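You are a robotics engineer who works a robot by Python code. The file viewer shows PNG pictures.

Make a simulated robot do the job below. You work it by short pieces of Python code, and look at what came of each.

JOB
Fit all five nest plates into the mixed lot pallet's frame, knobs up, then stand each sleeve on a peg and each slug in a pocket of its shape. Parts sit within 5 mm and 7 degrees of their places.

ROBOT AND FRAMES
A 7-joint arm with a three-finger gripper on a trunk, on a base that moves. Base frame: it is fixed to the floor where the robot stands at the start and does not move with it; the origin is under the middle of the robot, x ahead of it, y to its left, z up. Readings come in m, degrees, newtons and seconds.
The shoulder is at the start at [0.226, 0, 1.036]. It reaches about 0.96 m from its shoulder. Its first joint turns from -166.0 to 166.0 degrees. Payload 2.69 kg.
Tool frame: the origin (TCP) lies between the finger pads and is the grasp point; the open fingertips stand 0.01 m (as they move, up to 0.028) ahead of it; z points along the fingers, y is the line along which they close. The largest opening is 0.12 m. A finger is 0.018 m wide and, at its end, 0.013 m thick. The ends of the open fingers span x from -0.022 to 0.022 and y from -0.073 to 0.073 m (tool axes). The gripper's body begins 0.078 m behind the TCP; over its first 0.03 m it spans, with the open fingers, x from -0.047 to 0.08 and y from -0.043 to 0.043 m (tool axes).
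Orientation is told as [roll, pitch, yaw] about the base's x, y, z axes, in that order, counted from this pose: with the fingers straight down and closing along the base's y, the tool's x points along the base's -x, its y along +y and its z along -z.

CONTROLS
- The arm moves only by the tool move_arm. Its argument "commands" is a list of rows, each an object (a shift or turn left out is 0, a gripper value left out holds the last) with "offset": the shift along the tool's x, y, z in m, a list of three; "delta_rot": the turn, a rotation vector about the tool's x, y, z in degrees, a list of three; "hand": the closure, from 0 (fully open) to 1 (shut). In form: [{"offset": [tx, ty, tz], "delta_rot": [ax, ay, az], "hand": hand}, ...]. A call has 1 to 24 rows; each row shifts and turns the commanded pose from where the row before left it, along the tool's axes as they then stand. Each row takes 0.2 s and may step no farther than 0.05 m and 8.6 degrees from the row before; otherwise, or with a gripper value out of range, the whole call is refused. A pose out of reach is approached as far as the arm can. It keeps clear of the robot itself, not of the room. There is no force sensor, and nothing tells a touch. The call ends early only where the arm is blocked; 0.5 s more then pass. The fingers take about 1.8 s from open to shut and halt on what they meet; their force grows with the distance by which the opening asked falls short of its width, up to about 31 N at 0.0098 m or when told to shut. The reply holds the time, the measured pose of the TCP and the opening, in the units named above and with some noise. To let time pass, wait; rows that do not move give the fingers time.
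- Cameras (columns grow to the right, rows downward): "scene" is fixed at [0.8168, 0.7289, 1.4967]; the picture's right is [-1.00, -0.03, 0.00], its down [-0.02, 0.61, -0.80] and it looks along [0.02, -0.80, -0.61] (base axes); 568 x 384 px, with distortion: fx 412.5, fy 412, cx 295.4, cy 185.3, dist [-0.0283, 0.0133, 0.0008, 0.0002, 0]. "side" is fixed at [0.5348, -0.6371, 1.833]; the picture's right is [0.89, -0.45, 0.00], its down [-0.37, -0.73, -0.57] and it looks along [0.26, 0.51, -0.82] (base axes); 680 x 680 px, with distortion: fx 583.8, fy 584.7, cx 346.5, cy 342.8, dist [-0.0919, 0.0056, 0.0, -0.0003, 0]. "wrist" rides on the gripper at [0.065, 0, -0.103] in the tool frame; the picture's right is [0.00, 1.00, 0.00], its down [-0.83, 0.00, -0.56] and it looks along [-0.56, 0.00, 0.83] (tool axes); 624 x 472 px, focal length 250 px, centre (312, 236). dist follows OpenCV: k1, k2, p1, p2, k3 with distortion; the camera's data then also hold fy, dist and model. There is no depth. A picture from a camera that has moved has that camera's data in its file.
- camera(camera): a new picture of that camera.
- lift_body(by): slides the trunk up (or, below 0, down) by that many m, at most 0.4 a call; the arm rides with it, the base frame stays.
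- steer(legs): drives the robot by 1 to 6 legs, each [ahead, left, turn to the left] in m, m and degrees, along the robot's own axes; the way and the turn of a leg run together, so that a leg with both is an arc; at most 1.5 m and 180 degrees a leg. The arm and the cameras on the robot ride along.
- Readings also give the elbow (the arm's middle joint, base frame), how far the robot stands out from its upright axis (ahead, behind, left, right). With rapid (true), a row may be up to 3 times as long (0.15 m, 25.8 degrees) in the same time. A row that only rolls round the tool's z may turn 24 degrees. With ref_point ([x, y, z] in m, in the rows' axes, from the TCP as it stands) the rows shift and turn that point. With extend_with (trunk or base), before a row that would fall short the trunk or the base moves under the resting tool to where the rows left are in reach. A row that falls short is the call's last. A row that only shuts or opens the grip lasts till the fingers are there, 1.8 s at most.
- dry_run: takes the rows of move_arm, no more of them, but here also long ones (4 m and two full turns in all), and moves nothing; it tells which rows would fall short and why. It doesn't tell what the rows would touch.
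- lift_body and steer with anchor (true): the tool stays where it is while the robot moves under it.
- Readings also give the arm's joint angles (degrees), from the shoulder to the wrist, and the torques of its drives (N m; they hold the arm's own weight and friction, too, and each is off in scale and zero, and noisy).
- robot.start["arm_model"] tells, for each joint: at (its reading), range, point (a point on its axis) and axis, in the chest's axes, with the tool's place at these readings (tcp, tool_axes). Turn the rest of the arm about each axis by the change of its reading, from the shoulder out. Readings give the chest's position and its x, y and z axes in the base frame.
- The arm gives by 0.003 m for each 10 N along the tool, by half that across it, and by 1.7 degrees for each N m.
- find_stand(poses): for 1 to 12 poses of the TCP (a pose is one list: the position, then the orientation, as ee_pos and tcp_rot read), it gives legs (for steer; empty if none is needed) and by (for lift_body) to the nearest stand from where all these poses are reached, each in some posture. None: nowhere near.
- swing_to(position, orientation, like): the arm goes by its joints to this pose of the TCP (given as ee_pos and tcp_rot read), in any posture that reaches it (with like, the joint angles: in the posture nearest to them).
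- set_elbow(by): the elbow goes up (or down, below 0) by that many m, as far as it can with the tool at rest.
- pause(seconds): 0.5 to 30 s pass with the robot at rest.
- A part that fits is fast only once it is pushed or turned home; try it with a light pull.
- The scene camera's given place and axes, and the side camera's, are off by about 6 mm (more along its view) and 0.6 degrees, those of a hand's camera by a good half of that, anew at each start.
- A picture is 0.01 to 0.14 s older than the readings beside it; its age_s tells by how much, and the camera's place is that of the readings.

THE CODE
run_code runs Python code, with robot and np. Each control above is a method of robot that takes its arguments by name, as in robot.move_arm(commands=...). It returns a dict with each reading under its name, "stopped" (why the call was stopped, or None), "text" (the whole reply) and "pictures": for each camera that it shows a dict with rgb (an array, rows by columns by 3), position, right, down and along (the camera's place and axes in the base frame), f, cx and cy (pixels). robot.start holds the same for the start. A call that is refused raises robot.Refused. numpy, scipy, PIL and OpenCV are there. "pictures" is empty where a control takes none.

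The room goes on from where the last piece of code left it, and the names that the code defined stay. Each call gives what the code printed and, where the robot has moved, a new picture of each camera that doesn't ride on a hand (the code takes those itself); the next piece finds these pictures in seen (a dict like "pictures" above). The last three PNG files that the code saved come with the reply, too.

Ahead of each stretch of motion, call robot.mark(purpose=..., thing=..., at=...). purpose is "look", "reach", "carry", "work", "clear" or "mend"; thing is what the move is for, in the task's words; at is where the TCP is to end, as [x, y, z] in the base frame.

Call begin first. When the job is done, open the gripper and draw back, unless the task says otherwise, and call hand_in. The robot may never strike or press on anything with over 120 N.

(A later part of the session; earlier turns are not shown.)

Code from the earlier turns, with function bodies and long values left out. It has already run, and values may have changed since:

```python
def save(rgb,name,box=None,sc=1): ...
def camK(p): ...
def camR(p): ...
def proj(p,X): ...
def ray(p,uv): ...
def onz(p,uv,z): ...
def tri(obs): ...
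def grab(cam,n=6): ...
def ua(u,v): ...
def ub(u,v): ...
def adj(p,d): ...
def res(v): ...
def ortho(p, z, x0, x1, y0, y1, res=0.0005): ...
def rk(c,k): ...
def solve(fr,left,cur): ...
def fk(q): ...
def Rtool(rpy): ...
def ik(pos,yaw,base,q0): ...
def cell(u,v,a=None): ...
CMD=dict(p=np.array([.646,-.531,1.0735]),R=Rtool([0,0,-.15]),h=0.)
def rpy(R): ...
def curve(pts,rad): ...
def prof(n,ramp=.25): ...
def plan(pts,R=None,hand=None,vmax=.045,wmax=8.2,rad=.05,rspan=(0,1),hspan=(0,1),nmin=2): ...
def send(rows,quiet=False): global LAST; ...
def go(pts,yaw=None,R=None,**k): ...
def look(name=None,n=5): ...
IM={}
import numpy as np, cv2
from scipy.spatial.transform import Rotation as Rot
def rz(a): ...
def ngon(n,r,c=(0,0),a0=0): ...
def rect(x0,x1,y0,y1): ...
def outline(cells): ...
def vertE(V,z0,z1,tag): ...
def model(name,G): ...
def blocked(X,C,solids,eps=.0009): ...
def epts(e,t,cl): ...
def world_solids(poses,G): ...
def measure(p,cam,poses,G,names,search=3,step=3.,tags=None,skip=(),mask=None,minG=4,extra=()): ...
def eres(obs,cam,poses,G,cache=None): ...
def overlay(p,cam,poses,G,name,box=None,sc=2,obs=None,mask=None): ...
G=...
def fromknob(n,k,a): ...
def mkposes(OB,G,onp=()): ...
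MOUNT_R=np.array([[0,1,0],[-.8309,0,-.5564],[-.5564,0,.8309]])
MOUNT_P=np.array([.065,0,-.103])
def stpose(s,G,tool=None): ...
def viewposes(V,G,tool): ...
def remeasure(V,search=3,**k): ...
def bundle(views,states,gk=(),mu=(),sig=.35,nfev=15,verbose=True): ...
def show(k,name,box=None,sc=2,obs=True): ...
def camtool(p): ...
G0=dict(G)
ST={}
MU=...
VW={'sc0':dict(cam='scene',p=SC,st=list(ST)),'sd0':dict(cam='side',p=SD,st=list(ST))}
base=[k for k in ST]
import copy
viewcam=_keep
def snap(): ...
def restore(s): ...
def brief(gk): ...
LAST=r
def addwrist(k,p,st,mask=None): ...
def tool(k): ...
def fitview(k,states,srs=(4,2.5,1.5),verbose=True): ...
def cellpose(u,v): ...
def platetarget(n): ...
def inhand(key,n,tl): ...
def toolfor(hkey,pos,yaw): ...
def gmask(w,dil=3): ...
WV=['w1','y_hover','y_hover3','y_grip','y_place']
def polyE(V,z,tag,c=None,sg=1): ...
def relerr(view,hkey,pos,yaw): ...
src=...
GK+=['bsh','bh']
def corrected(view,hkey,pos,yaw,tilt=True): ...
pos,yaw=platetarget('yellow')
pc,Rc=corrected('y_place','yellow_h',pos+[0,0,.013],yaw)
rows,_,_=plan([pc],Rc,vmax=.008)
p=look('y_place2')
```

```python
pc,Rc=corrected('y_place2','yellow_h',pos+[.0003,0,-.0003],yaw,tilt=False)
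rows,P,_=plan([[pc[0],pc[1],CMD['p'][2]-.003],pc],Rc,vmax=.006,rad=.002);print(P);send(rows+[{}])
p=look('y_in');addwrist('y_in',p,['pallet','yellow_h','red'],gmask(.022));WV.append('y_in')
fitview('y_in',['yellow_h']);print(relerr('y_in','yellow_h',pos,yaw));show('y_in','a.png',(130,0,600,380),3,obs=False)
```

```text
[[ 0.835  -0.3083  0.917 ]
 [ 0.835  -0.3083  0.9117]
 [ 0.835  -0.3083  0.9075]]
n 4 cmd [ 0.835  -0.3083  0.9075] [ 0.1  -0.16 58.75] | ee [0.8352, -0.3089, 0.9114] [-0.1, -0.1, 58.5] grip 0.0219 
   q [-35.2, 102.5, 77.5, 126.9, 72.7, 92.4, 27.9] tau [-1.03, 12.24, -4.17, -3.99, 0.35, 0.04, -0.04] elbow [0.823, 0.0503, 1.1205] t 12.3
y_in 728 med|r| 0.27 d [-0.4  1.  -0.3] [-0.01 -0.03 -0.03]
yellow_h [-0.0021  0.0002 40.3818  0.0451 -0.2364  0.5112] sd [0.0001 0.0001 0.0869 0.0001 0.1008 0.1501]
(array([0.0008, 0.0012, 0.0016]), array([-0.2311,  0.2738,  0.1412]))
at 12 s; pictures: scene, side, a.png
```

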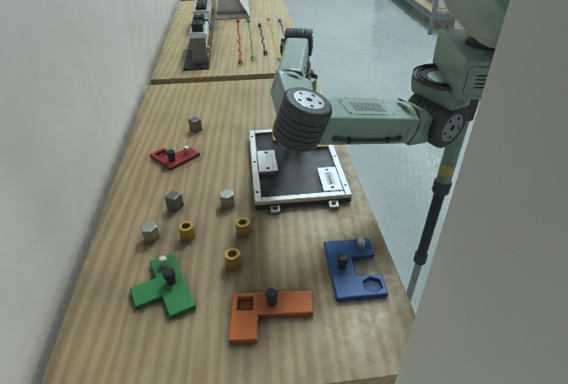

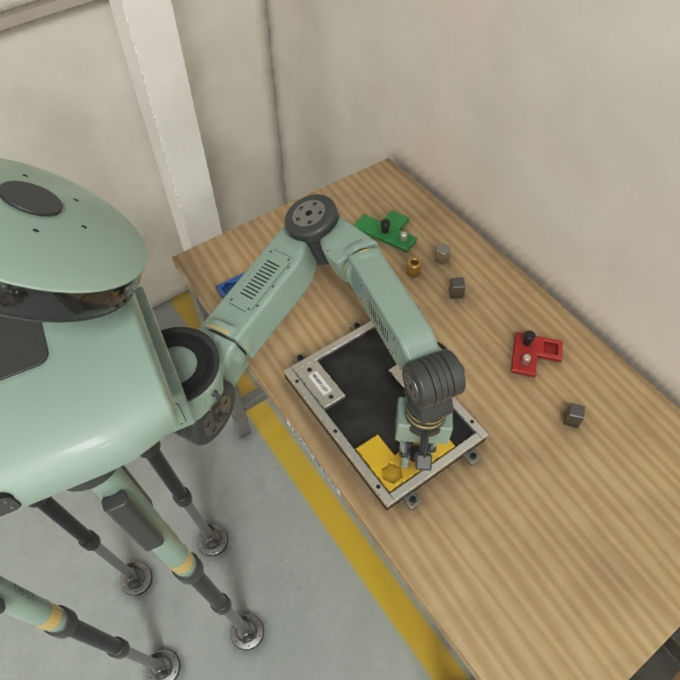

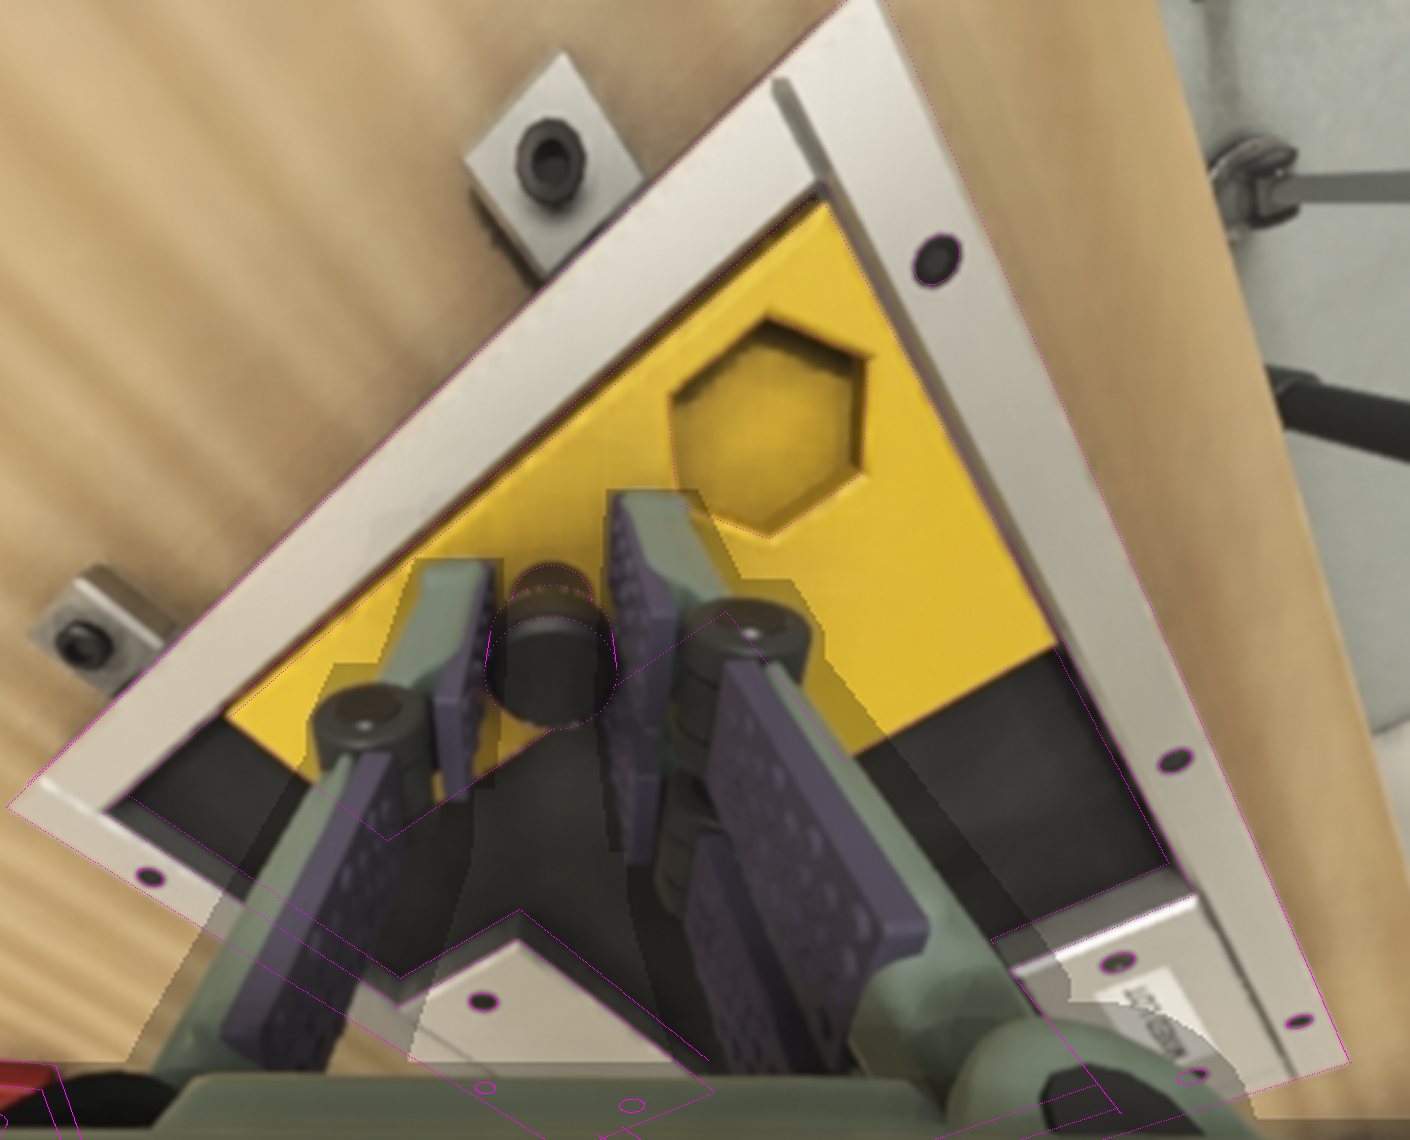

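```python
def edgestats(k):
    V=VW[k];cam,tl=viewcam(V,MU);po=viewposes(V,G,tl)
    for o_ in V['obs']:
        if len(o_['t'])<5: continue
        r=eres([o_],cam,po,G);print(o_['n'],o_['i'],o_['tag'],len(r),'at',np.round(o_['uv'].mean(0)),'n',np.round(o_['nm'].mean(0),1),'r %.2f sd %.2f g %.0f'%(np.median(r),r.std(),np.median(o_['g'])))
edgestats('y_in');print();edgestats('y_place2')
V=VW['y_in'];cam,tl=viewcam(V,MU)
def orthoP(k,z,u0,u1,v0,v1,res=.0002):
    V=VW[k];cam,_=viewcam(V,MU);R,t=stpose(ST['pallet'],G)
    VV,UU=np.meshgrid(np.arange(v1,v0,-res),np.arange(u1,u0,-res))
    X=np.c_[UU.ravel(),VV.ravel(),np.full(UU.size,z)]@R.T+t
    uv=proj(cam,X).astype(np.float32);uv[(X-cam['position'])@cam['along']<.01]=-10
    return np.clip(cv2.remap(V['p']['rgb'].astype(np.float32),uv[:,0].reshape(UU.shape),uv[:,1].reshape(UU.shape),cv2.INTER_CUBIC),0,255).astype(np.uint8)
save(orthoP('y_in',.0105,-.125,.125,-.175,0.02),'b.png')
```

```text
pallet 0 fin 26 at [192. 245.] n [-0.7 -0.8] r -0.44 sd 0.68 g 43
pallet 1 finF 13 at [184. 284.] n [-0.5  0.8] r 0.05 sd 0.04 g 54
pallet 2 finF 10 at [287. 321.] n [0.5 0.9] r -0.04 sd 0.04 g 51
pallet 3 finF 19 at [329. 334.] n [-0.6  0.8] r 0.00 sd 0.04 g 44
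pallet 8 finF 15 at [504. 307.] n [0.4 0.9] r 0.07 sd 0.06 g 61
pallet 9 finF 70 at [483. 211.] n [ 0.9 -0.5] r -0.14 sd 0.52 g 32
pallet 11 finb 13 at [190. 277.] n [-0.6  0.8] r -0.78 sd 0.36 g 12
pallet 12 finb 8 at [290. 311.] n [0.5 0.9] r -0.63 sd 0.03 g 12
pallet 13 finb 18 at [327. 323.] n [-0.6  0.8] r -0.80 sd 0.11 g 5
pallet 18 finb 14 at [496. 298.] n [0.4 0.9] r -0.56 sd 0.05 g 22
pallet 20 foutF 13 at [297. 109.] n [-0.7 -0.7] r -0.04 sd 0.11 g 43
pallet 21 fout 15 at [174. 295.] n [-0.5  0.9] r -0.13 sd 0.11 g 17
pallet 22 fout 9 at [562. 359.] n [0.3 1. ] r -0.11 sd 0.33 g 15
pallet 23 fout 79 at [523. 226.] n [ 0.9 -0.4] r 0.04 sd 0.22 g 20
pallet 24 foutb 13 at [335.  74.] n [-0.7 -0.7] r 1.08 sd 0.17 g 47
pallet 29 screw 12 at [291. 334.] n [-0.  0.] r -0.01 sd 0.09 g 48
pallet 31 screw 13 at [502. 320.] n [-0.  0.] r -0.33 sd 0.08 g 42
pallet 32 screw 24 at [442.  86.] n [-0.  0.] r -0.60 sd 0.31 g 56
pallet 33 screw 14 at [521. 253.] n [-0.  0.] r -0.26 sd 0.08 g 43
pallet 34 screw 10 at [563. 340.] n [-0.  0.] r 0.00 sd 0.13 g 50
pallet 35 screw 11 at [180. 292.] n [0. 0.] r -0.06 sd 0.10 g 55
yellow 0 top 8 at [217. 248.] n [-0.6  0.8] r -0.06 sd 0.07 g 52
yellow 1 top 7 at [304. 249.] n [0.6 0.8] r 0.12 sd 0.24 g 26
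yellow 3 top 20 at [452. 230.] n [0.5 0.9] r -0.07 sd 0.09 g 49
yellow 4 top 53 at [448. 148.] n [ 0.9 -0.5] r -0.16 sd 0.32 g 30
yellow 5 topF 77 at [294. 161.] n [-0.7 -0.8] r -1.07 sd 0.41 g 43
yellow 11 botF 29 at [259. 190.] n [-0.7 -0.8] r 1.17 sd 0.29 g 42
yellow 12 knob 26 at [312. 223.] n [-0.1 -0.1] r 0.15 sd 0.59 g 12
yellow 17 pocketF 11 at [418. 139.] n [1.  0.1] r 0.25 sd 0.10 g 35
yellow 18 pocket 10 at [402. 112.] n [ 0.4 -0.9] r 0.17 sd 0.53 g 30
yellow 19 pocket 12 at [368. 118.] n [-0.6 -0.8] r -0.01 sd 0.19 g 33
yellow 20 pocket 9 at [354. 149.] n [-1.   0.1] r -0.12 sd 0.51 g 16
yellow 21 pocketF 6 at [376. 175.] n [-0.3  0.9] r 0.68 sd 0.03 g 27
yellow 22 pocketF 10 at [401. 168.] n [0.6 0.8] r 0.31 sd 0.10 g 26
red 0 topF 6 at [109. 359.] n [ 0.1 -1. ] r -0.40 sd 0.05 g 20
red 6 botF 10 at [121. 352.] n [ 0.1 -1. ] r -0.01 sd 0.11 g 22
red 8 botF 9 at [ 90. 370.] n [ 0.1 -1. ] r -0.19 sd 0.14 g 26

pallet 0 fin 38 at [222. 217.] n [-0.7 -0.8] r -0.21 sd 1.08 g 43
pallet 1 finF 13 at [192. 275.] n [-0.6  0.8] r 0.04 sd 0.05 g 52
pallet 2 finF 9 at [289. 311.] n [0.5 0.9] r -0.00 sd 0.04 g 50
pallet 3 finF 18 at [328. 323.] n [-0.6  0.8] r 0.05 sd 0.05 g 42
pallet 8 finF 14 at [496. 297.] n [0.4 0.9] r 0.08 sd 0.06 g 62
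pallet 9 finF 36 at [497. 247.] n [ 0.9 -0.5] r -0.00 sd 0.18 g 42
pallet 11 finb 13 at [197. 269.] n [-0.6  0.8] r -0.74 sd 0.46 g 12
pallet 12 finb 8 at [291. 301.] n [0.5 0.9] r -0.59 sd 0.06 g 11
pallet 13 finb 14 at [327. 313.] n [-0.6  0.8] r -0.69 sd 0.17 g 5
pallet 18 finb 14 at [488. 289.] n [0.4 0.9] r -0.53 sd 0.05 g 21
pallet 20 foutF 12 at [293. 114.] n [-0.7 -0.7] r -0.05 sd 0.11 g 42
pallet 21 fout 21 at [209. 303.] n [-0.5  0.8] r -0.12 sd 0.12 g 16
pallet 22 fout 8 at [554. 349.] n [0.3 0.9] r -0.09 sd 0.08 g 16
pallet 23 fout 73 at [519. 233.] n [ 0.9 -0.4] r -0.07 sd 0.22 g 21
pallet 24 foutb 11 at [340.  69.] n [-0.7 -0.7] r 0.90 sd 0.11 g 44
pallet 29 screw 11 at [292. 323.] n [-0.  0.] r -0.04 sd 0.06 g 48
pallet 31 screw 13 at [494. 310.] n [-0.  0.] r -0.26 sd 0.10 g 41
pallet 32 screw 22 at [433.  87.] n [-0.  0.] r -0.51 sd 0.28 g 55
pallet 33 screw 13 at [511. 245.] n [-0.  0.] r -0.24 sd 0.11 g 43
pallet 34 screw 9 at [553. 330.] n [ 0. -0.] r 0.04 sd 0.10 g 47
pallet 35 screw 11 at [187. 282.] n [0. 0.] r 0.04 sd 0.13 g 54
pallet 36 screw 6 at [292. 351.] n [ 0.  -0.3] r 0.13 sd 0.11 g 42
yellow 0 top 8 at [217. 248.] n [-0.6  0.8] r -0.57 sd 0.09 g 52
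yellow 1 top 8 at [305. 249.] n [0.6 0.8] r -0.03 sd 0.25 g 27
yellow 3 top 19 at [453. 230.] n [0.5 0.9] r 0.04 sd 0.07 g 48
yellow 4 top 53 at [447. 148.] n [ 0.9 -0.5] r 0.69 sd 0.23 g 29
yellow 5 topF 62 at [309. 149.] n [-0.7 -0.8] r -0.35 sd 0.41 g 15
yellow 11 botF 80 at [292. 159.] n [-0.7 -0.8] r -1.00 sd 0.34 g 48
yellow 12 knob 29 at [312. 225.] n [-0.   0.1] r 0.29 sd 0.68 g 11
yellow 17 pocketF 11 at [417. 139.] n [1.  0.1] r 0.65 sd 0.07 g 37
yellow 18 pocket 10 at [401. 112.] n [ 0.4 -0.9] r 0.58 sd 0.20 g 31
yellow 19 pocket 12 at [368. 119.] n [-0.6 -0.8] r -0.14 sd 0.22 g 32
yellow 20 pocket 9 at [353. 149.] n [-1.   0.1] r -0.60 sd 0.50 g 15
yellow 21 pocketF 6 at [375. 175.] n [-0.3  0.9] r 0.45 sd 0.06 g 26
yellow 22 pocketF 10 at [400. 168.] n [0.6 0.8] r 0.37 sd 0.10 g 26
red 0 topF 13 at [128. 351.] n [ 0.1 -1. ] r -0.53 sd 0.09 g 22
red 1 top 5 at [111. 360.] n [-0.9  0.4] r 0.04 sd 0.37 g 14
red 2 topF 12 at [ 96. 369.] n [ 0.1 -1. ] r -0.57 sd 0.10 g 20
red 6 botF 12 at [133. 344.] n [ 0.1 -1. ] r 0.04 sd 0.12 g 21
red 8 botF 9 at [ 97. 362.] n [ 0.1 -1. ] r -0.11 sd 0.13 g 23
at 12 s; pictures: b.png
```

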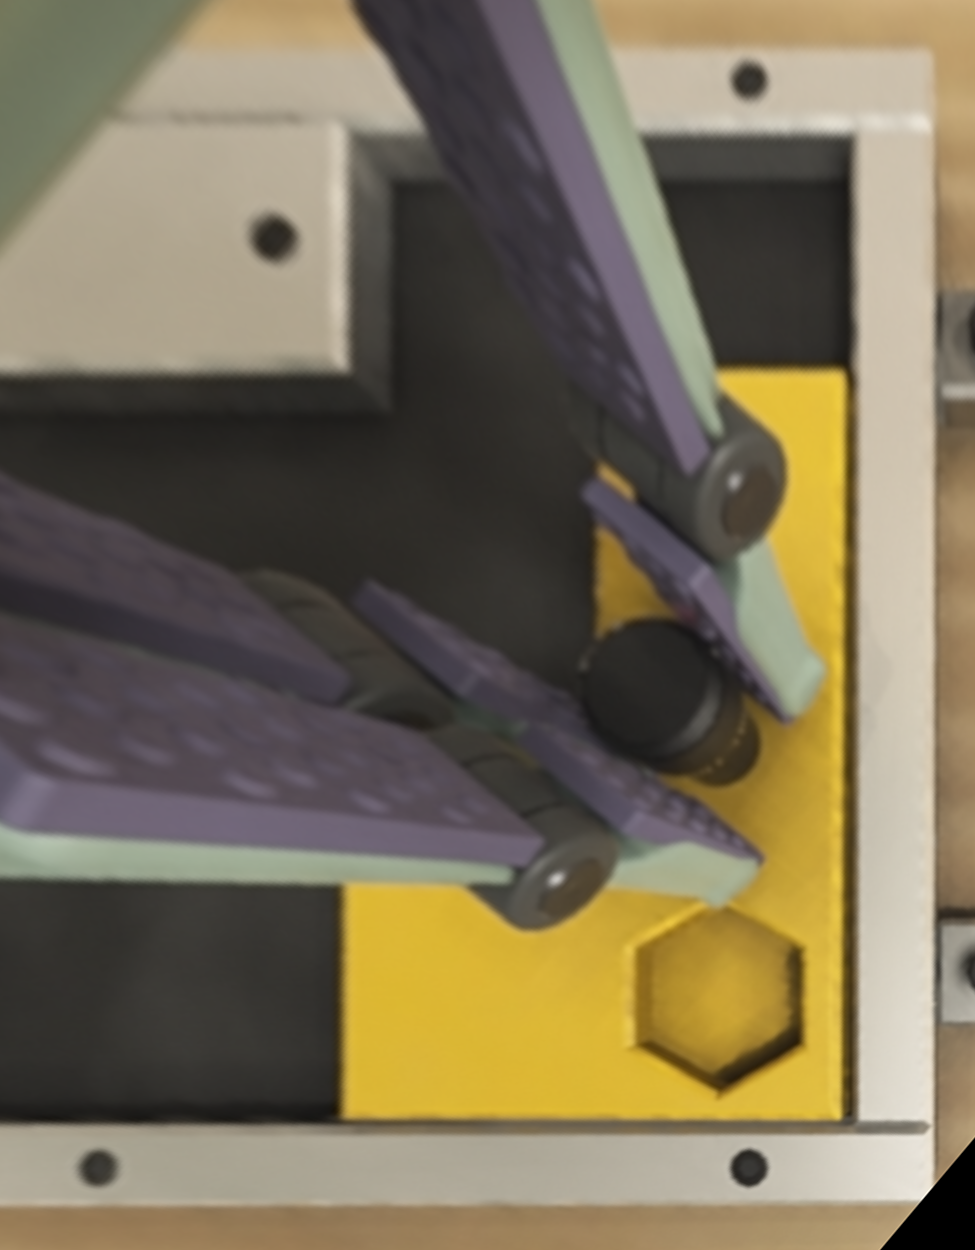

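```python
src=src.replace("img=p['rgb'].astype(np.float32);H,W","img=(255*(np.clip(p['rgb'],0,255)/255)**GAM).astype(np.float32);H,W")
src=src.replace("near=((dn<2.2)&(dt<step*.7)&(I[None]!=I[:,None])&(np.abs(tg@tg.T)>.9)&(dn>.5)).any(1)",
 "sil=np.array([E[i][3] in('bot','sbot') for i in I]);near=((dn<np.where(sil,1.5,3.2)[:,None])&(dt<step*.7)&(I[None]!=I[:,None])&(np.abs(tg@tg.T)>.9)&(dn>.3)).any(1)&~(sil&(cam['f']<300))")
src=src.replace("ok=(sc[a,j]>0)&(g1>minG)","ok=(sc[a,j]>0)&(g1>minG/GAM)")
exec(src)
SKIP=('stemb','pegb','knobb','foutb');TAGW=dict(botF=.7,bot=.3,sbot=.5,topF=.3,foutF=.5,finb=.5,stopF=.5,pocketF=.5,knob=.4)
ST['yellow_f']=dict(n='yellow',on='floor',v=np.r_[pos[:2]+[.0008,.0008],yaw]);VW['y_in']['st']=['pallet','yellow_f','red']
VW['y_grip']['st']=['pallet','yellow4']
S3=snap()
for GAM in(1.,1.5,2.2):
    restore(S3)
    for sr in(2,1.5,1.2):
        for k in VW: remeasure(VW[k],sr,step=3 if k in WV else 2)
        bundle(list(VW),list(ST),gk=GK,mu=['scene','side','wrist'],verbose=False,sig=.25)
    print('gamma',GAM);brief([]);print({k:round(G[k]*1000,2) for k in GK})
    pos,yaw=platetarget('yellow');print(ST['yellow_f']['v']-np.r_[pos[:2],yaw],relerr('y_place2','yellow_h',pos,yaw))
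    globals()['SG%d'%(GAM*10)]=snap()
```

```text
gamma 1.0
   sc0 0.335
   sd0 0.173
   w1 0.231 [-0.6 -0.  -0.2] [-0.04  0.   -0.  ]
   y_hover 0.223 [ 0.6 -0.3  0.4] [-0.04  0.02  0.02]
   y_hover3 0.266 [-0.1  0.   0.1] [ 0.03  0.05 -0.02]
   y_grip 0.194 [ 0.2 -0.1 -0. ] [ 0.06 -0.09 -0.05]
   y_place 0.298 [ 0.  -0.4  0.2] [-0.06 -0.05  0.05]
   y_place2 0.244 [-0.1 -0.1 -0.2] [-0.    0.01  0.05]
   y_in 0.281 [-0.1  0.6 -0.3] [-0.01 -0.01 -0.01]
   {} [-2.  -0.1  0.3] [ 0.34  0.15 -0.22] [ 0.774  -0.4973 29.9659]
{'g': 0.58, 'tp': 11.43, 'kh': 28.22, 'kr': 11.01, 'psq': 28.44, 'phex': 33.56, 'sh': 34.66, 'sr': 15.82, 'si': 8.49, 'hw': 32.41, 'hh': 36.09, 'qw': 27.79, 'qh': 40.46, 'fg': 0.22, 'bg': 0.09, 'fw': 16.49, 'scu': 108.49, 'scv': 129.94, 'scr': 3.53, 'zt': 848.54, 'zf': 864.96, 'cp': 0.7, 'cb': 1.15, 'cq': 1.23, 'cf': 1.62, 'cs': 1.44, 'bsv': 37.02, 'bsr': 4.32, 'fh': 9.81, 'bsh': 2.24, 'bh': 1.92}
[ 0.0007  0.0012 -0.0891] (array([0.001 , 0.0002, 0.0118]), array([-0.0627, -0.1404, -0.13  ]))
gamma 1.5
   sc0 0.402
   sd0 0.176
   w1 0.212 [-0.4  0.  -0.3] [-0.03  0.01  0.01]
   y_hover 0.229 [ 0.5 -0.4  0.5] [-0.04  0.    0.02]
   y_hover3 0.284 [-0.2  0.   0.1] [ 0.03  0.06 -0.03]
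   y_grip 0.187 [ 0.2 -0.1  0. ] [ 0.05 -0.1  -0.04]
   y_place 0.252 [ 0.  -0.4  0.1] [-0.07 -0.04  0.04]
   y_place2 0.198 [-0.1 -0.1 -0.2] [-0.    0.02  0.05]
   y_in 0.255 [-0.1  0.5 -0.3] [-0.01  0.   -0.02]
   {} [-2.1 -0.3  0.2] [ 0.35  0.16 -0.22] [ 0.774  -0.4975 29.9575]
{'g': 0.64, 'tp': 11.43, 'kh': 28.61, 'kr': 10.95, 'psq': 28.74, 'phex': 33.73, 'sh': 33.97, 'sr': 15.92, 'si': 8.47, 'hw': 32.42, 'hh': 36.04, 'qw': 27.87, 'qh': 40.49, 'fg': 0.46, 'bg': 0.33, 'fw': 16.21, 'scu': 108.45, 'scv': 129.88, 'scr': 3.68, 'zt': 848.62, 'zf': 864.89, 'cp': 0.61, 'cb': 0.8, 'cq': 1.2, 'cf': 1.65, 'cs': 1.42, 'bsv': 36.98, 'bsr': 4.53, 'fh': 9.92, 'bsh': 2.24, 'bh': 1.93}
[ 0.0007  0.0011 -0.1203] (array([0.001 , 0.0003, 0.0117]), array([-0.0697, -0.1869, -0.1437]))
gamma 2.2
   sc0 0.425
   sd0 0.212
   w1 0.219 [-0.2  0.2 -0.3] [-0.04  0.01  0.02]
   y_hover 0.210 [ 0.3 -0.4  0.4] [-0.04 -0.03  0.  ]
   y_hover3 0.259 [-0.2 -0.   0.2] [ 0.02  0.06 -0.02]
   y_grip 0.255 [ 0.2 -0.1  0.1] [ 0.02 -0.1  -0.03]
   y_place 0.291 [-0.  -0.4  0.1] [-0.06 -0.03  0.03]
   y_place2 0.272 [-0.1 -0.1 -0.3] [-0.    0.03  0.04]
   y_in 0.267 [-0.1  0.5 -0.3] [-0.02  0.02 -0.02]
   {} [-2.2 -0.2  0. ] [ 0.36  0.15 -0.22] [ 0.7738 -0.4976 29.9168]
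{'g': 0.82, 'tp': 11.61, 'kh': 29.04, 'kr': 10.92, 'psq': 29.28, 'phex': 33.98, 'sh': 33.87, 'sr': 15.83, 'si': 8.86, 'hw': 32.59, 'hh': 35.93, 'qw': 28.04, 'qh': 40.59, 'fg': 0.65, 'bg': 0.57, 'fw': 15.95, 'scu': 108.43, 'scv': 129.79, 'scr': 3.83, 'zt': 848.81, 'zf': 864.97, 'cp': 0.58, 'cb': 0.49, 'cq': 1.19, 'cf': 1.66, 'cs': 1.46, 'bsv': 36.97, 'bsr': 4.77, 'fh': 9.99, 'bsh': 2.26, 'bh': 1.94}
[ 0.0005  0.001  -0.1753] (array([0.0008, 0.0003, 0.0116]), array([ 0.0113, -0.32  , -0.1679]))
at 12 s; pictures: none, as the robot has not moved
```

```python
GAM=1.8;restore(SG15)
for sr in(1.5,1.2):
    for k in VW: remeasure(VW[k],sr,step=3 if k in WV else 2)
    bundle(list(VW),list(ST),gk=GK,mu=['scene','side','wrist'],verbose=False,sig=.25)
rows,_,_=plan([CMD['p']+[-.0011,-.0015,.0017]],nmin=1);send(rows+[{}])
robot.mark(purpose='clear',thing='yellow nest plate',at=(CMD['p']+[0,0,.05]).tolist())
send([dict(hand=.64)])
p=look('y_rel');addwrist('y_rel',p,['pallet','yellow_f','red'],gmask(.043));VW['y_in']['st']=['pallet','yellow_f0','red'];ST['yellow_f0']=copy.deepcopy(ST['yellow_f'])
fitview('y_rel',['yellow_f']);WV.append('y_rel');pos,yaw=platetarget('yellow');print(rz(-ST['pallet']['v'][2])[:2,:2]@(ST['yellow_f']['v'][:2]-pos[:2]),ST['yellow_f']['v'][2]-yaw)
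NOW={k:k for k in base};NOW['yellow']='yellow_f'
def reach(n,yaw,z=.932,zt=.965,hand=.62,thing=None,up=None):
    c=CMD['p'];t=np.r_[ST[NOW[n]]['v'][:2],z]
    robot.mark(purpose='reach',thing=thing or n+' nest plate',at=[t[0],t[1],.895])
    rows,P,_=plan([[c[0],c[1],zt],[t[0],t[1],zt],t],Rtool([0,0,yaw]),hand=hand,rad=.035,rspan=(.15,.95),hspan=(.25,.8))
    d=robot.dry_run(commands=rows[:24])['text'];print(d)
    if 'every row' not in d: raise RuntimeError(d)
    send(rows+[{}])
reach('red',49)
p=look('r_hover');addwrist('r_hover',p,list(NOW.values()),gmask(LAST['grip_width']));show('r_hover','a.png',obs=False)
```

```text
n 2 cmd [ 0.8339 -0.3098  0.9092] [ 0.1  -0.16 58.75] | ee [0.834, -0.3095, 0.9102] [-0.2, -0.3, 58.5] grip 0.0219 
   q [-34.9, 102.6, 77.4, 127.1, 72.6, 92.4, 27.4] tau [-1.42, 12.5, -6.5, -3.79, -0.13, -0.49, 0.02] elbow [0.8251, 0.052, 1.1226] t 12.8
n 1 cmd [ 0.8339 -0.3098  0.9092] [ 0.1  -0.16 58.75] | ee [0.8336, -0.3091, 0.9109] [-0.1, -0.3, 58.5] grip 0.0428 
   q [-34.9, 102.6, 77.6, 127.2, 72.8, 92.2, 27.4] tau [-1.65, 13.52, -7.38, -4.63, 0.1, 0.15, -0.01] elbow [0.8251, 0.052, 1.1226] t 13.6
y_rel 666 med|r| 0.14 d [-0.3 -0.1 -0.9] [ 0.02 -0.   -0.04]
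yellow_f [ 0.8353 -0.3071 98.5047] sd [0.0001 0.0001 0.0788]
[-0.0009 -0.0005] -0.2311326267042375
every row is in reach
n 13 cmd [ 1.1782 -0.1841  0.932 ] [ 0.  0. 49.] | ee [1.1793, -0.1819, 0.9332] [0.0, 0.3, 49.2] grip 0.0452 
   q [-21.2, 100.5, 85.6, 51.9, 84.2, 100.1, 99.0] tau [-1.72, 24.85, -6.11, -2.52, 0.23, 0.11, -0.04] elbow [0.8646, -0.0254, 1.103] t 16.4
at 16 s; pictures: scene, side, a.png
```

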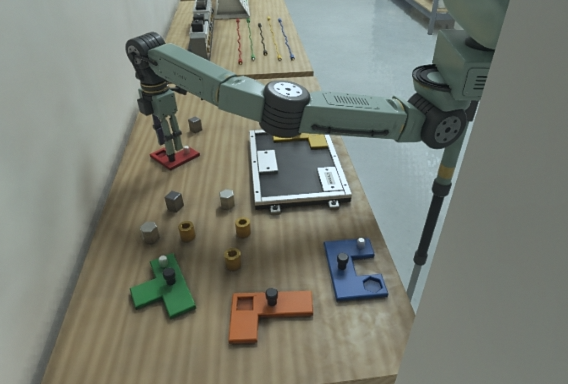

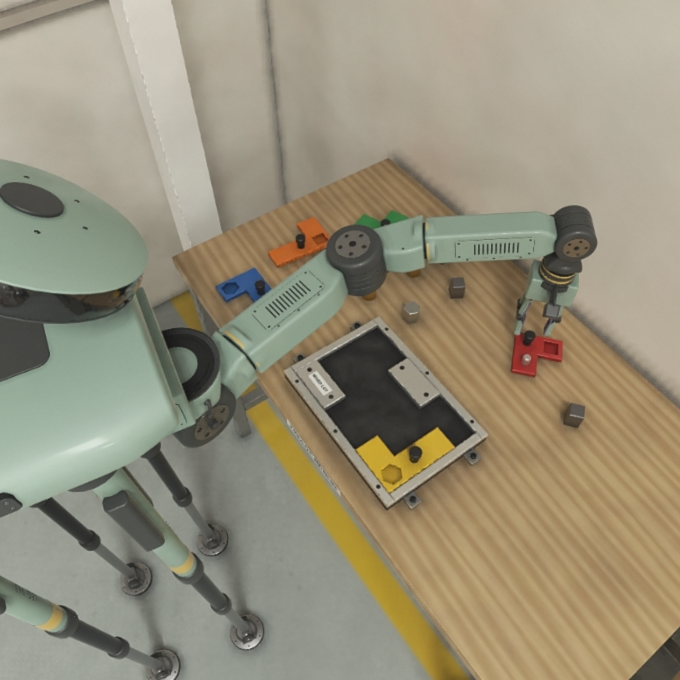

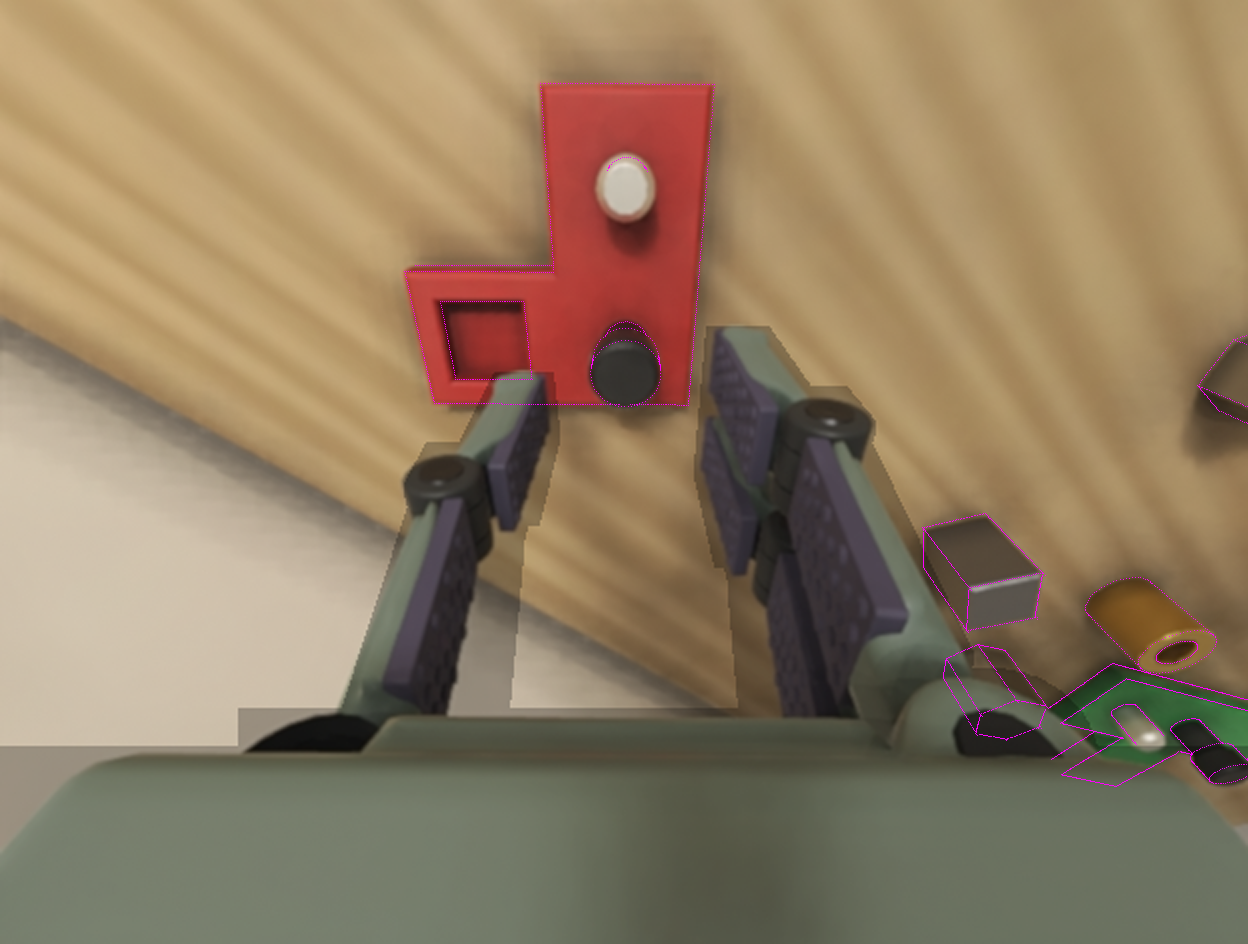

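```python
def refit(srs=(1.5,),verbose=False,views=None):
    for sr in srs:
        for k in (views or VW): remeasure(VW[k],sr,step=3 if VW[k]['cam']=='wrist' else 2)
        used=[s for s in ST if any(s in V['st'] for V in VW.values())]
        bundle(list(VW),used,gk=GK,mu=['scene','side','wrist'],verbose=verbose and sr==srs[-1],sig=.25)
fitview('r_hover',['red'],(3,1.5));refit(views=['r_hover']);print(ST['yellow_h']['v'],MU['wrist'][:3],ST['red']['v'])
def grasp(n,view,hz=.0455,hx=None,pre=.70):
    Rt,pt=tool(view);hx=ST['yellow_h']['v'][:2]*.7 if hx is None else hx
    tgt=np.r_[ST[NOW[n]]['v'][:2],G['zt']+hz]-Rt@np.r_[hx,0];goal=CMD['p']+(tgt-pt);print('shift',tgt-pt)
    rows,P,_=plan([[goal[0],goal[1],goal[2]+.02],goal],hand=pre,vmax=.016,rad=.01)
    send(rows+[dict(hand=1.)])
    k=n+'_grip';p=look(k);ST[n+'_g']=copy.deepcopy(ST[NOW[n]]);NOW[n]=n+'_g'
    addwrist(k,p,list(NOW.values()),gmask(LAST['grip_width']));fitview(k,[n+'_g'])
    ST[n+'_h']=inhand(n+'_g',n,tool(k));NOW[n]=n+'_h';print(ST[n+'_h'])
grasp('red','r_hover');show('red_grip','a.png',obs=False)
```

```text
r_hover 499 med|r| 0.33 d [-0.1  0.2  0.1] [-0.05  0.09  0.06]
red [  1.1784  -0.1844 -40.7786] sd [0.0002 0.0002 0.1027]
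[-0.0027 -0.0001 40.0264  0.0463  0.0692  0.0131] [-0.0022 -0.0002  0.0002] [  1.1785  -0.1844 -40.8206]
shift [-0.0017 -0.0035 -0.0388]
n 4 cmd [ 1.1765 -0.1877  0.8932] [ 0.  0. 49.] | ee [1.1782, -0.188, 0.8939] [-0.2, -0.1, 48.7] grip 0.022 
   q [-22.7, 97.5, 86.8, 56.3, 85.6, 96.5, 97.0] tau [-1.52, 25.28, -6.76, -2.6, 0.13, 0.25, 0.04] elbow [0.86, -0.0173, 1.083] t 18.3
red_grip 376 med|r| 0.19 d [-0.4 -0.5 -0.5] [ 0.05 -0.01  0.11]
red_g [  1.1794  -0.1861 -41.5169] sd [0.0003 0.0004 0.0943]
{'n': 'red', 'on': 'hand', 'v': array([ -0.0033,   0.0002, -90.3573,   0.0447,   0.    ,   0.    ])}
at 18 s; pictures: scene, side, a.png
```

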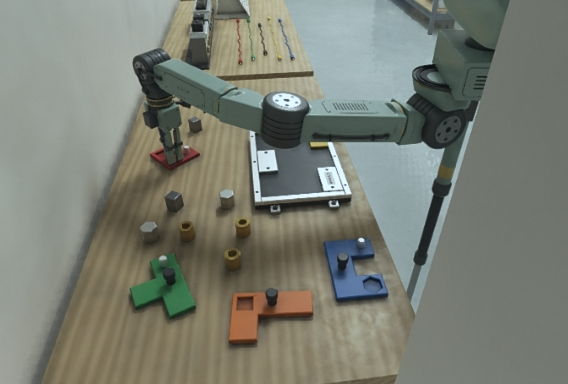

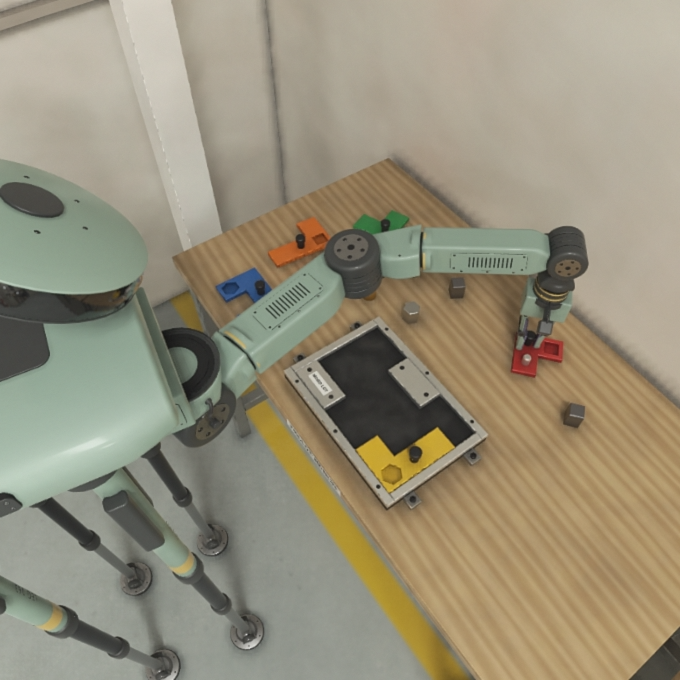

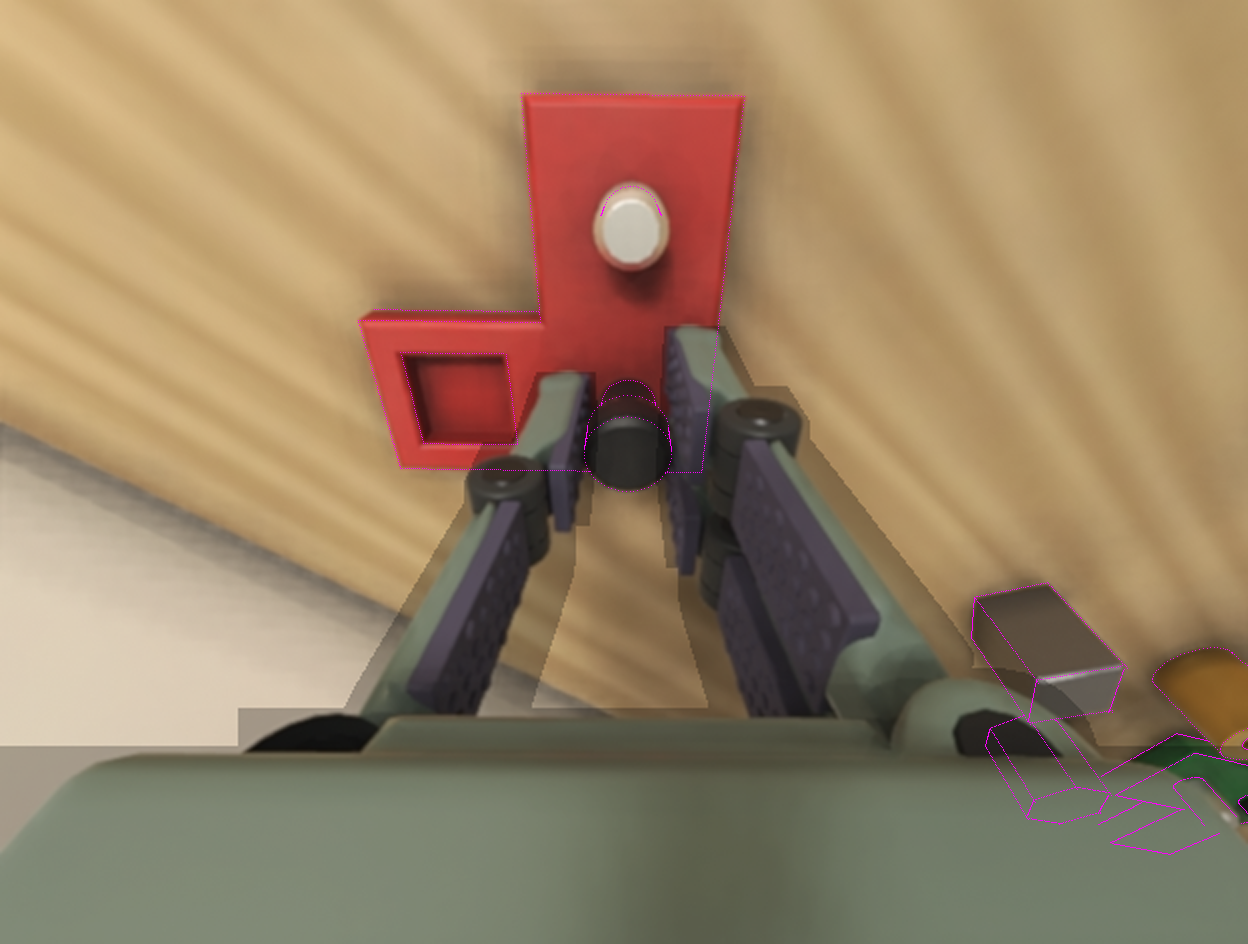

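```python
def carry(n,pos,yaw,above,zt=.955,thing=None,rspan=(.12,.92)):
    Rt,pt=toolfor(n+'_h',pos,yaw);print('tool target',pt,rpy(Rt))
    robot.mark(purpose='carry',thing=thing or n+' nest plate',at=pt.tolist())
    c=CMD['p'];hov=pt+[0,0,above]
    rows,P,_=plan([[c[0],c[1],zt],[hov[0],hov[1],zt],hov],Rt,rad=.03,rspan=rspan,vmax=.04)
    d=robot.dry_run(commands=rows[:24])['text']
    if 'every row' not in d: raise RuntimeError(d)
    send(rows+[{}])
def check(k,n,pos,yaw,srs=(4,2.5,1.5),extra=()):
    p=look(k);addwrist(k,p,list(NOW.values()),gmask(LAST['grip_width']));fitview(k,[n+'_h']+list(extra),srs)
    e,a=relerr(k,n+'_h',pos,yaw);print('error mm (pallet axes)',np.round(rz(-ST['pallet']['v'][2])@e*1000,2),'deg',np.round(a,2))
pos,yaw=platetarget('red');carry('red',pos,yaw,.017,.95)
check('r_place','red',pos,yaw);show('r_place','a.png')
```

```text
tool target [ 0.9243 -0.2427  0.9097] [0.     0.     9.0582]
n 11 cmd [ 0.9243 -0.2427  0.9267] [0.   0.   9.06] | ee [0.9253, -0.2442, 0.9267] [-0.1, -0.2, 9.2] grip 0.022 
   q [-42.9, 101.4, 77.7, 115.9, 74.5, 95.7, 95.6] tau [-1.74, 15.76, -8.55, -4.55, 0.08, 0.1, 0.01] elbow [0.7966, 0.0932, 1.1144] t 20.7
r_place 854 med|r| 0.25 d [-0.8  0.   0. ] [-0.07  0.04  0.04]
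red_h [ -0.0034   0.0001 -90.4194   0.0439  -1.2595  -0.7268] sd [0.0001 0.0001 0.0708 0.0004 0.387  0.3784]
error mm (pallet axes) [ 0.26 -1.25 17.13] deg [ 1.22 -0.68  0.13]
at 21 s; pictures: scene, side, a.png
```

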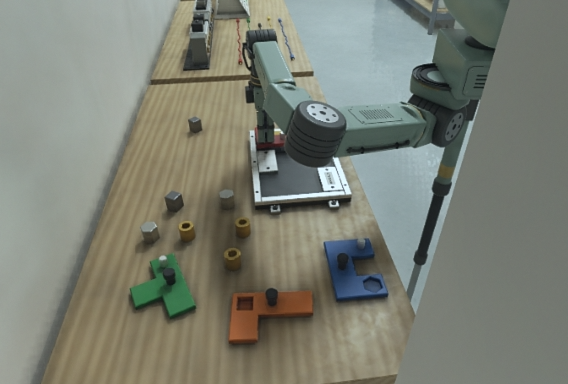

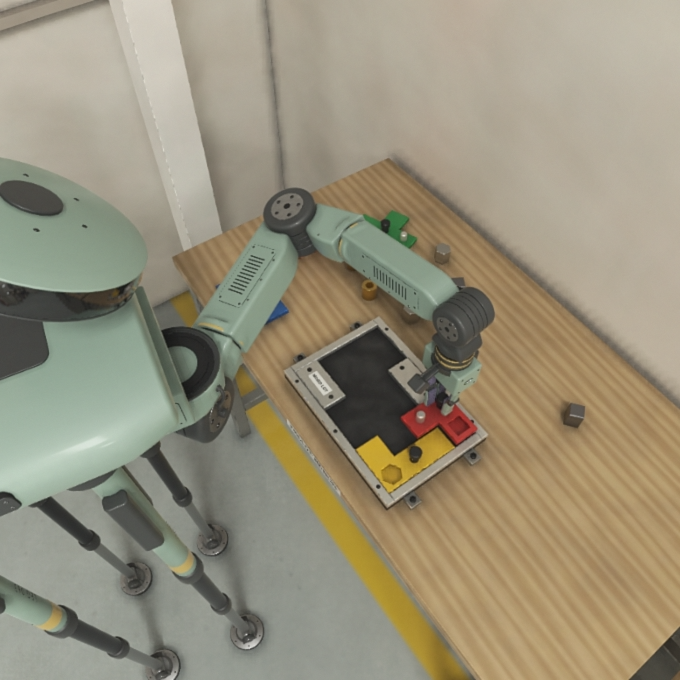

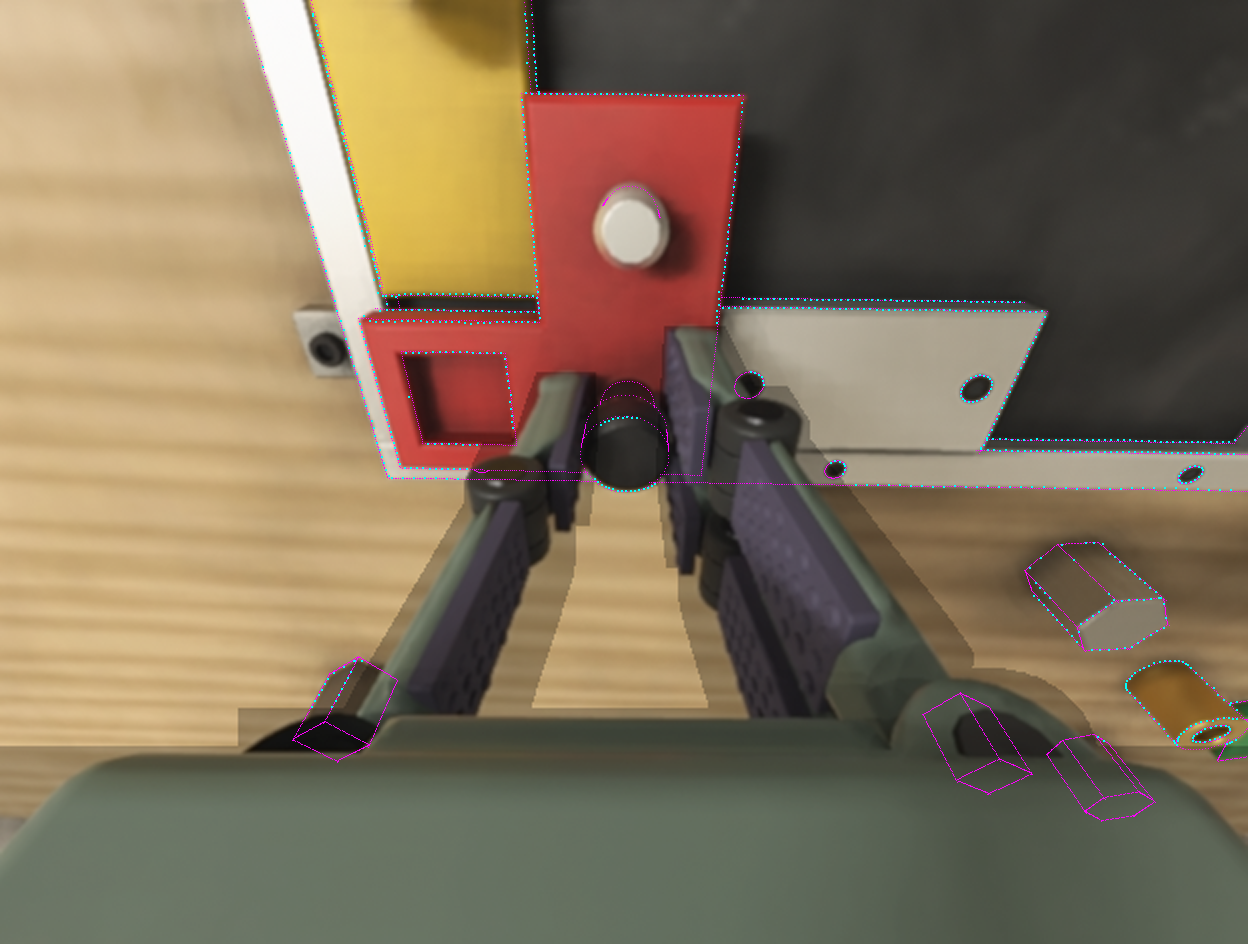

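```python
def holdprior(n,v=None):
    s=ST[n+'_h'];v=s['v'].copy() if v is None else v;s['v']=v.copy();s['prior']=(v.copy(),np.array([.001,.001,1.,.0002,.12,.12]))
holdprior('red',inhand('red_g','red',tool('red_grip'))['v'])
fitview('r_place',['red_h'],(2,1.5));e,a=relerr('r_place','red_h',pos,yaw);print(rz(-8.7)@e*1000,a)
def lower(view,n,pos,yaw,above,gain=.8,vmax=.006,lead=.003):
    pc,Rc=corrected(view,n+'_h',pos+[0,0,above],yaw,tilt=False);c=CMD['p']
    pc[:2]=c[:2]+gain*(pc[:2]-c[:2])
    pts=[[pc[0],pc[1],c[2]-lead],pc] if c[2]-pc[2]>lead*2 else [pc]
    rows,P,_=plan(pts,Rc,vmax=vmax,rad=.002,nmin=1 if len(pts)==1 else 2);send(rows+[{}])
lower('r_place','red',pos,yaw,.013)
check('r_place2','red',pos,yaw,(2.5,1.5))
```

```text
r_place 861 med|r| 0.26 d [-0.8  0.   0. ] [-0.08  0.04  0.04]
red_h [ -0.0033   0.0001 -90.387    0.0448  -0.1351   0.0169] sd [0.0001 0.0001 0.0712 0.0001 0.1036 0.1093]
[ 0.1189 -1.3116 16.2428] [-0.0175 -0.1272  0.1599]
n 2 cmd [ 0.924  -0.2417  0.9234] [0.  0.  8.9] | ee [0.9235, -0.2437, 0.9233] [-0.1, -0.2, 8.8] grip 0.022 
   q [-43.1, 101.2, 77.9, 116.1, 74.8, 95.6, 96.1] tau [-1.84, 15.56, -8.74, -4.0, 0.14, 0.06, 0.03] elbow [0.7996, 0.0926, 1.1147] t 21.2
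r_place2 840 med|r| 0.27 d [0.1 0.1 0.5] [-0.09  0.06 -0.02]
red_h [ -0.0033   0.0001 -90.3696   0.0449  -0.1153  -0.0111] sd [0.0001 0.0001 0.0711 0.0001 0.1033 0.1099]
error mm (pallet axes) [ 0.36 -0.31 13.78] deg [-0.03 -0.16 -0.29]
at 21 s; pictures: scene, side
```

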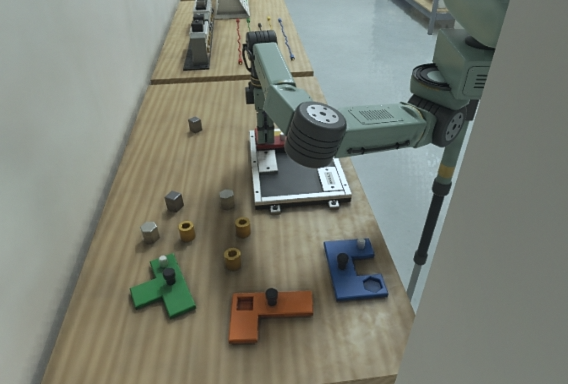

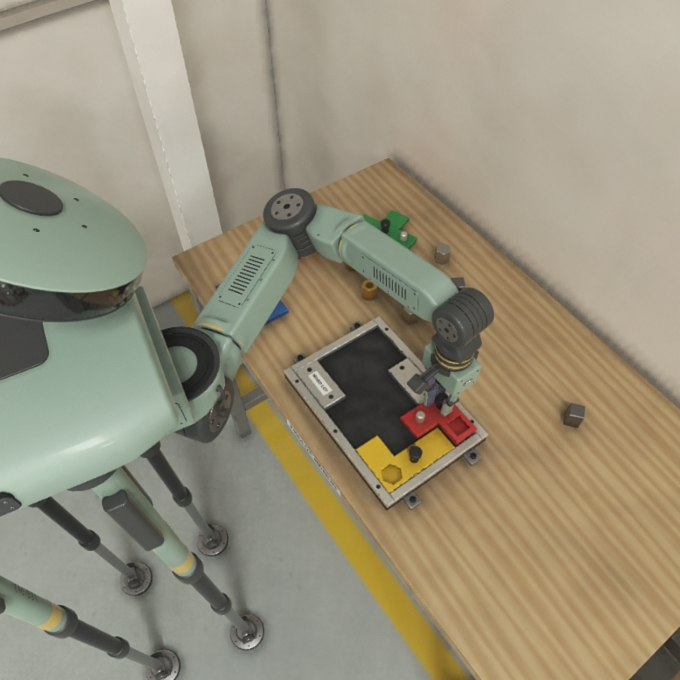

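```python
lower('r_place2','red',pos,yaw,0.,gain=.5)
check('r_in','red',pos,yaw,(2.5,1.5));show('r_in','a.png',(130,0,480,280),4,obs=False)
```

```text
n 4 cmd [ 0.9238 -0.2415  0.9097] [0.   0.   9.19] | ee [0.923, -0.2418, 0.9096] [0.0, -0.2, 9.2] grip 0.022 
   q [-43.3, 100.3, 79.3, 117.0, 76.2, 94.6, 95.4] tau [-1.75, 16.1, -8.65, -3.93, 0.18, 0.15, 0.03] elbow [0.7974, 0.0956, 1.1089] t 22.1
r_in 815 med|r| 0.27 d [ 0.1 -0.3  0.2] [-0.02  0.16  0.1 ]
red_h [ -0.0033   0.     -90.391    0.0449  -0.1385   0.0277] sd [0.0001 0.0001 0.0739 0.0001 0.1041 0.1094]
error mm (pallet axes) [-0.23  0.73 -0.01] deg [ 0.12 -0.02  0.21]
at 22 s; pictures: scene, side, a.png
```

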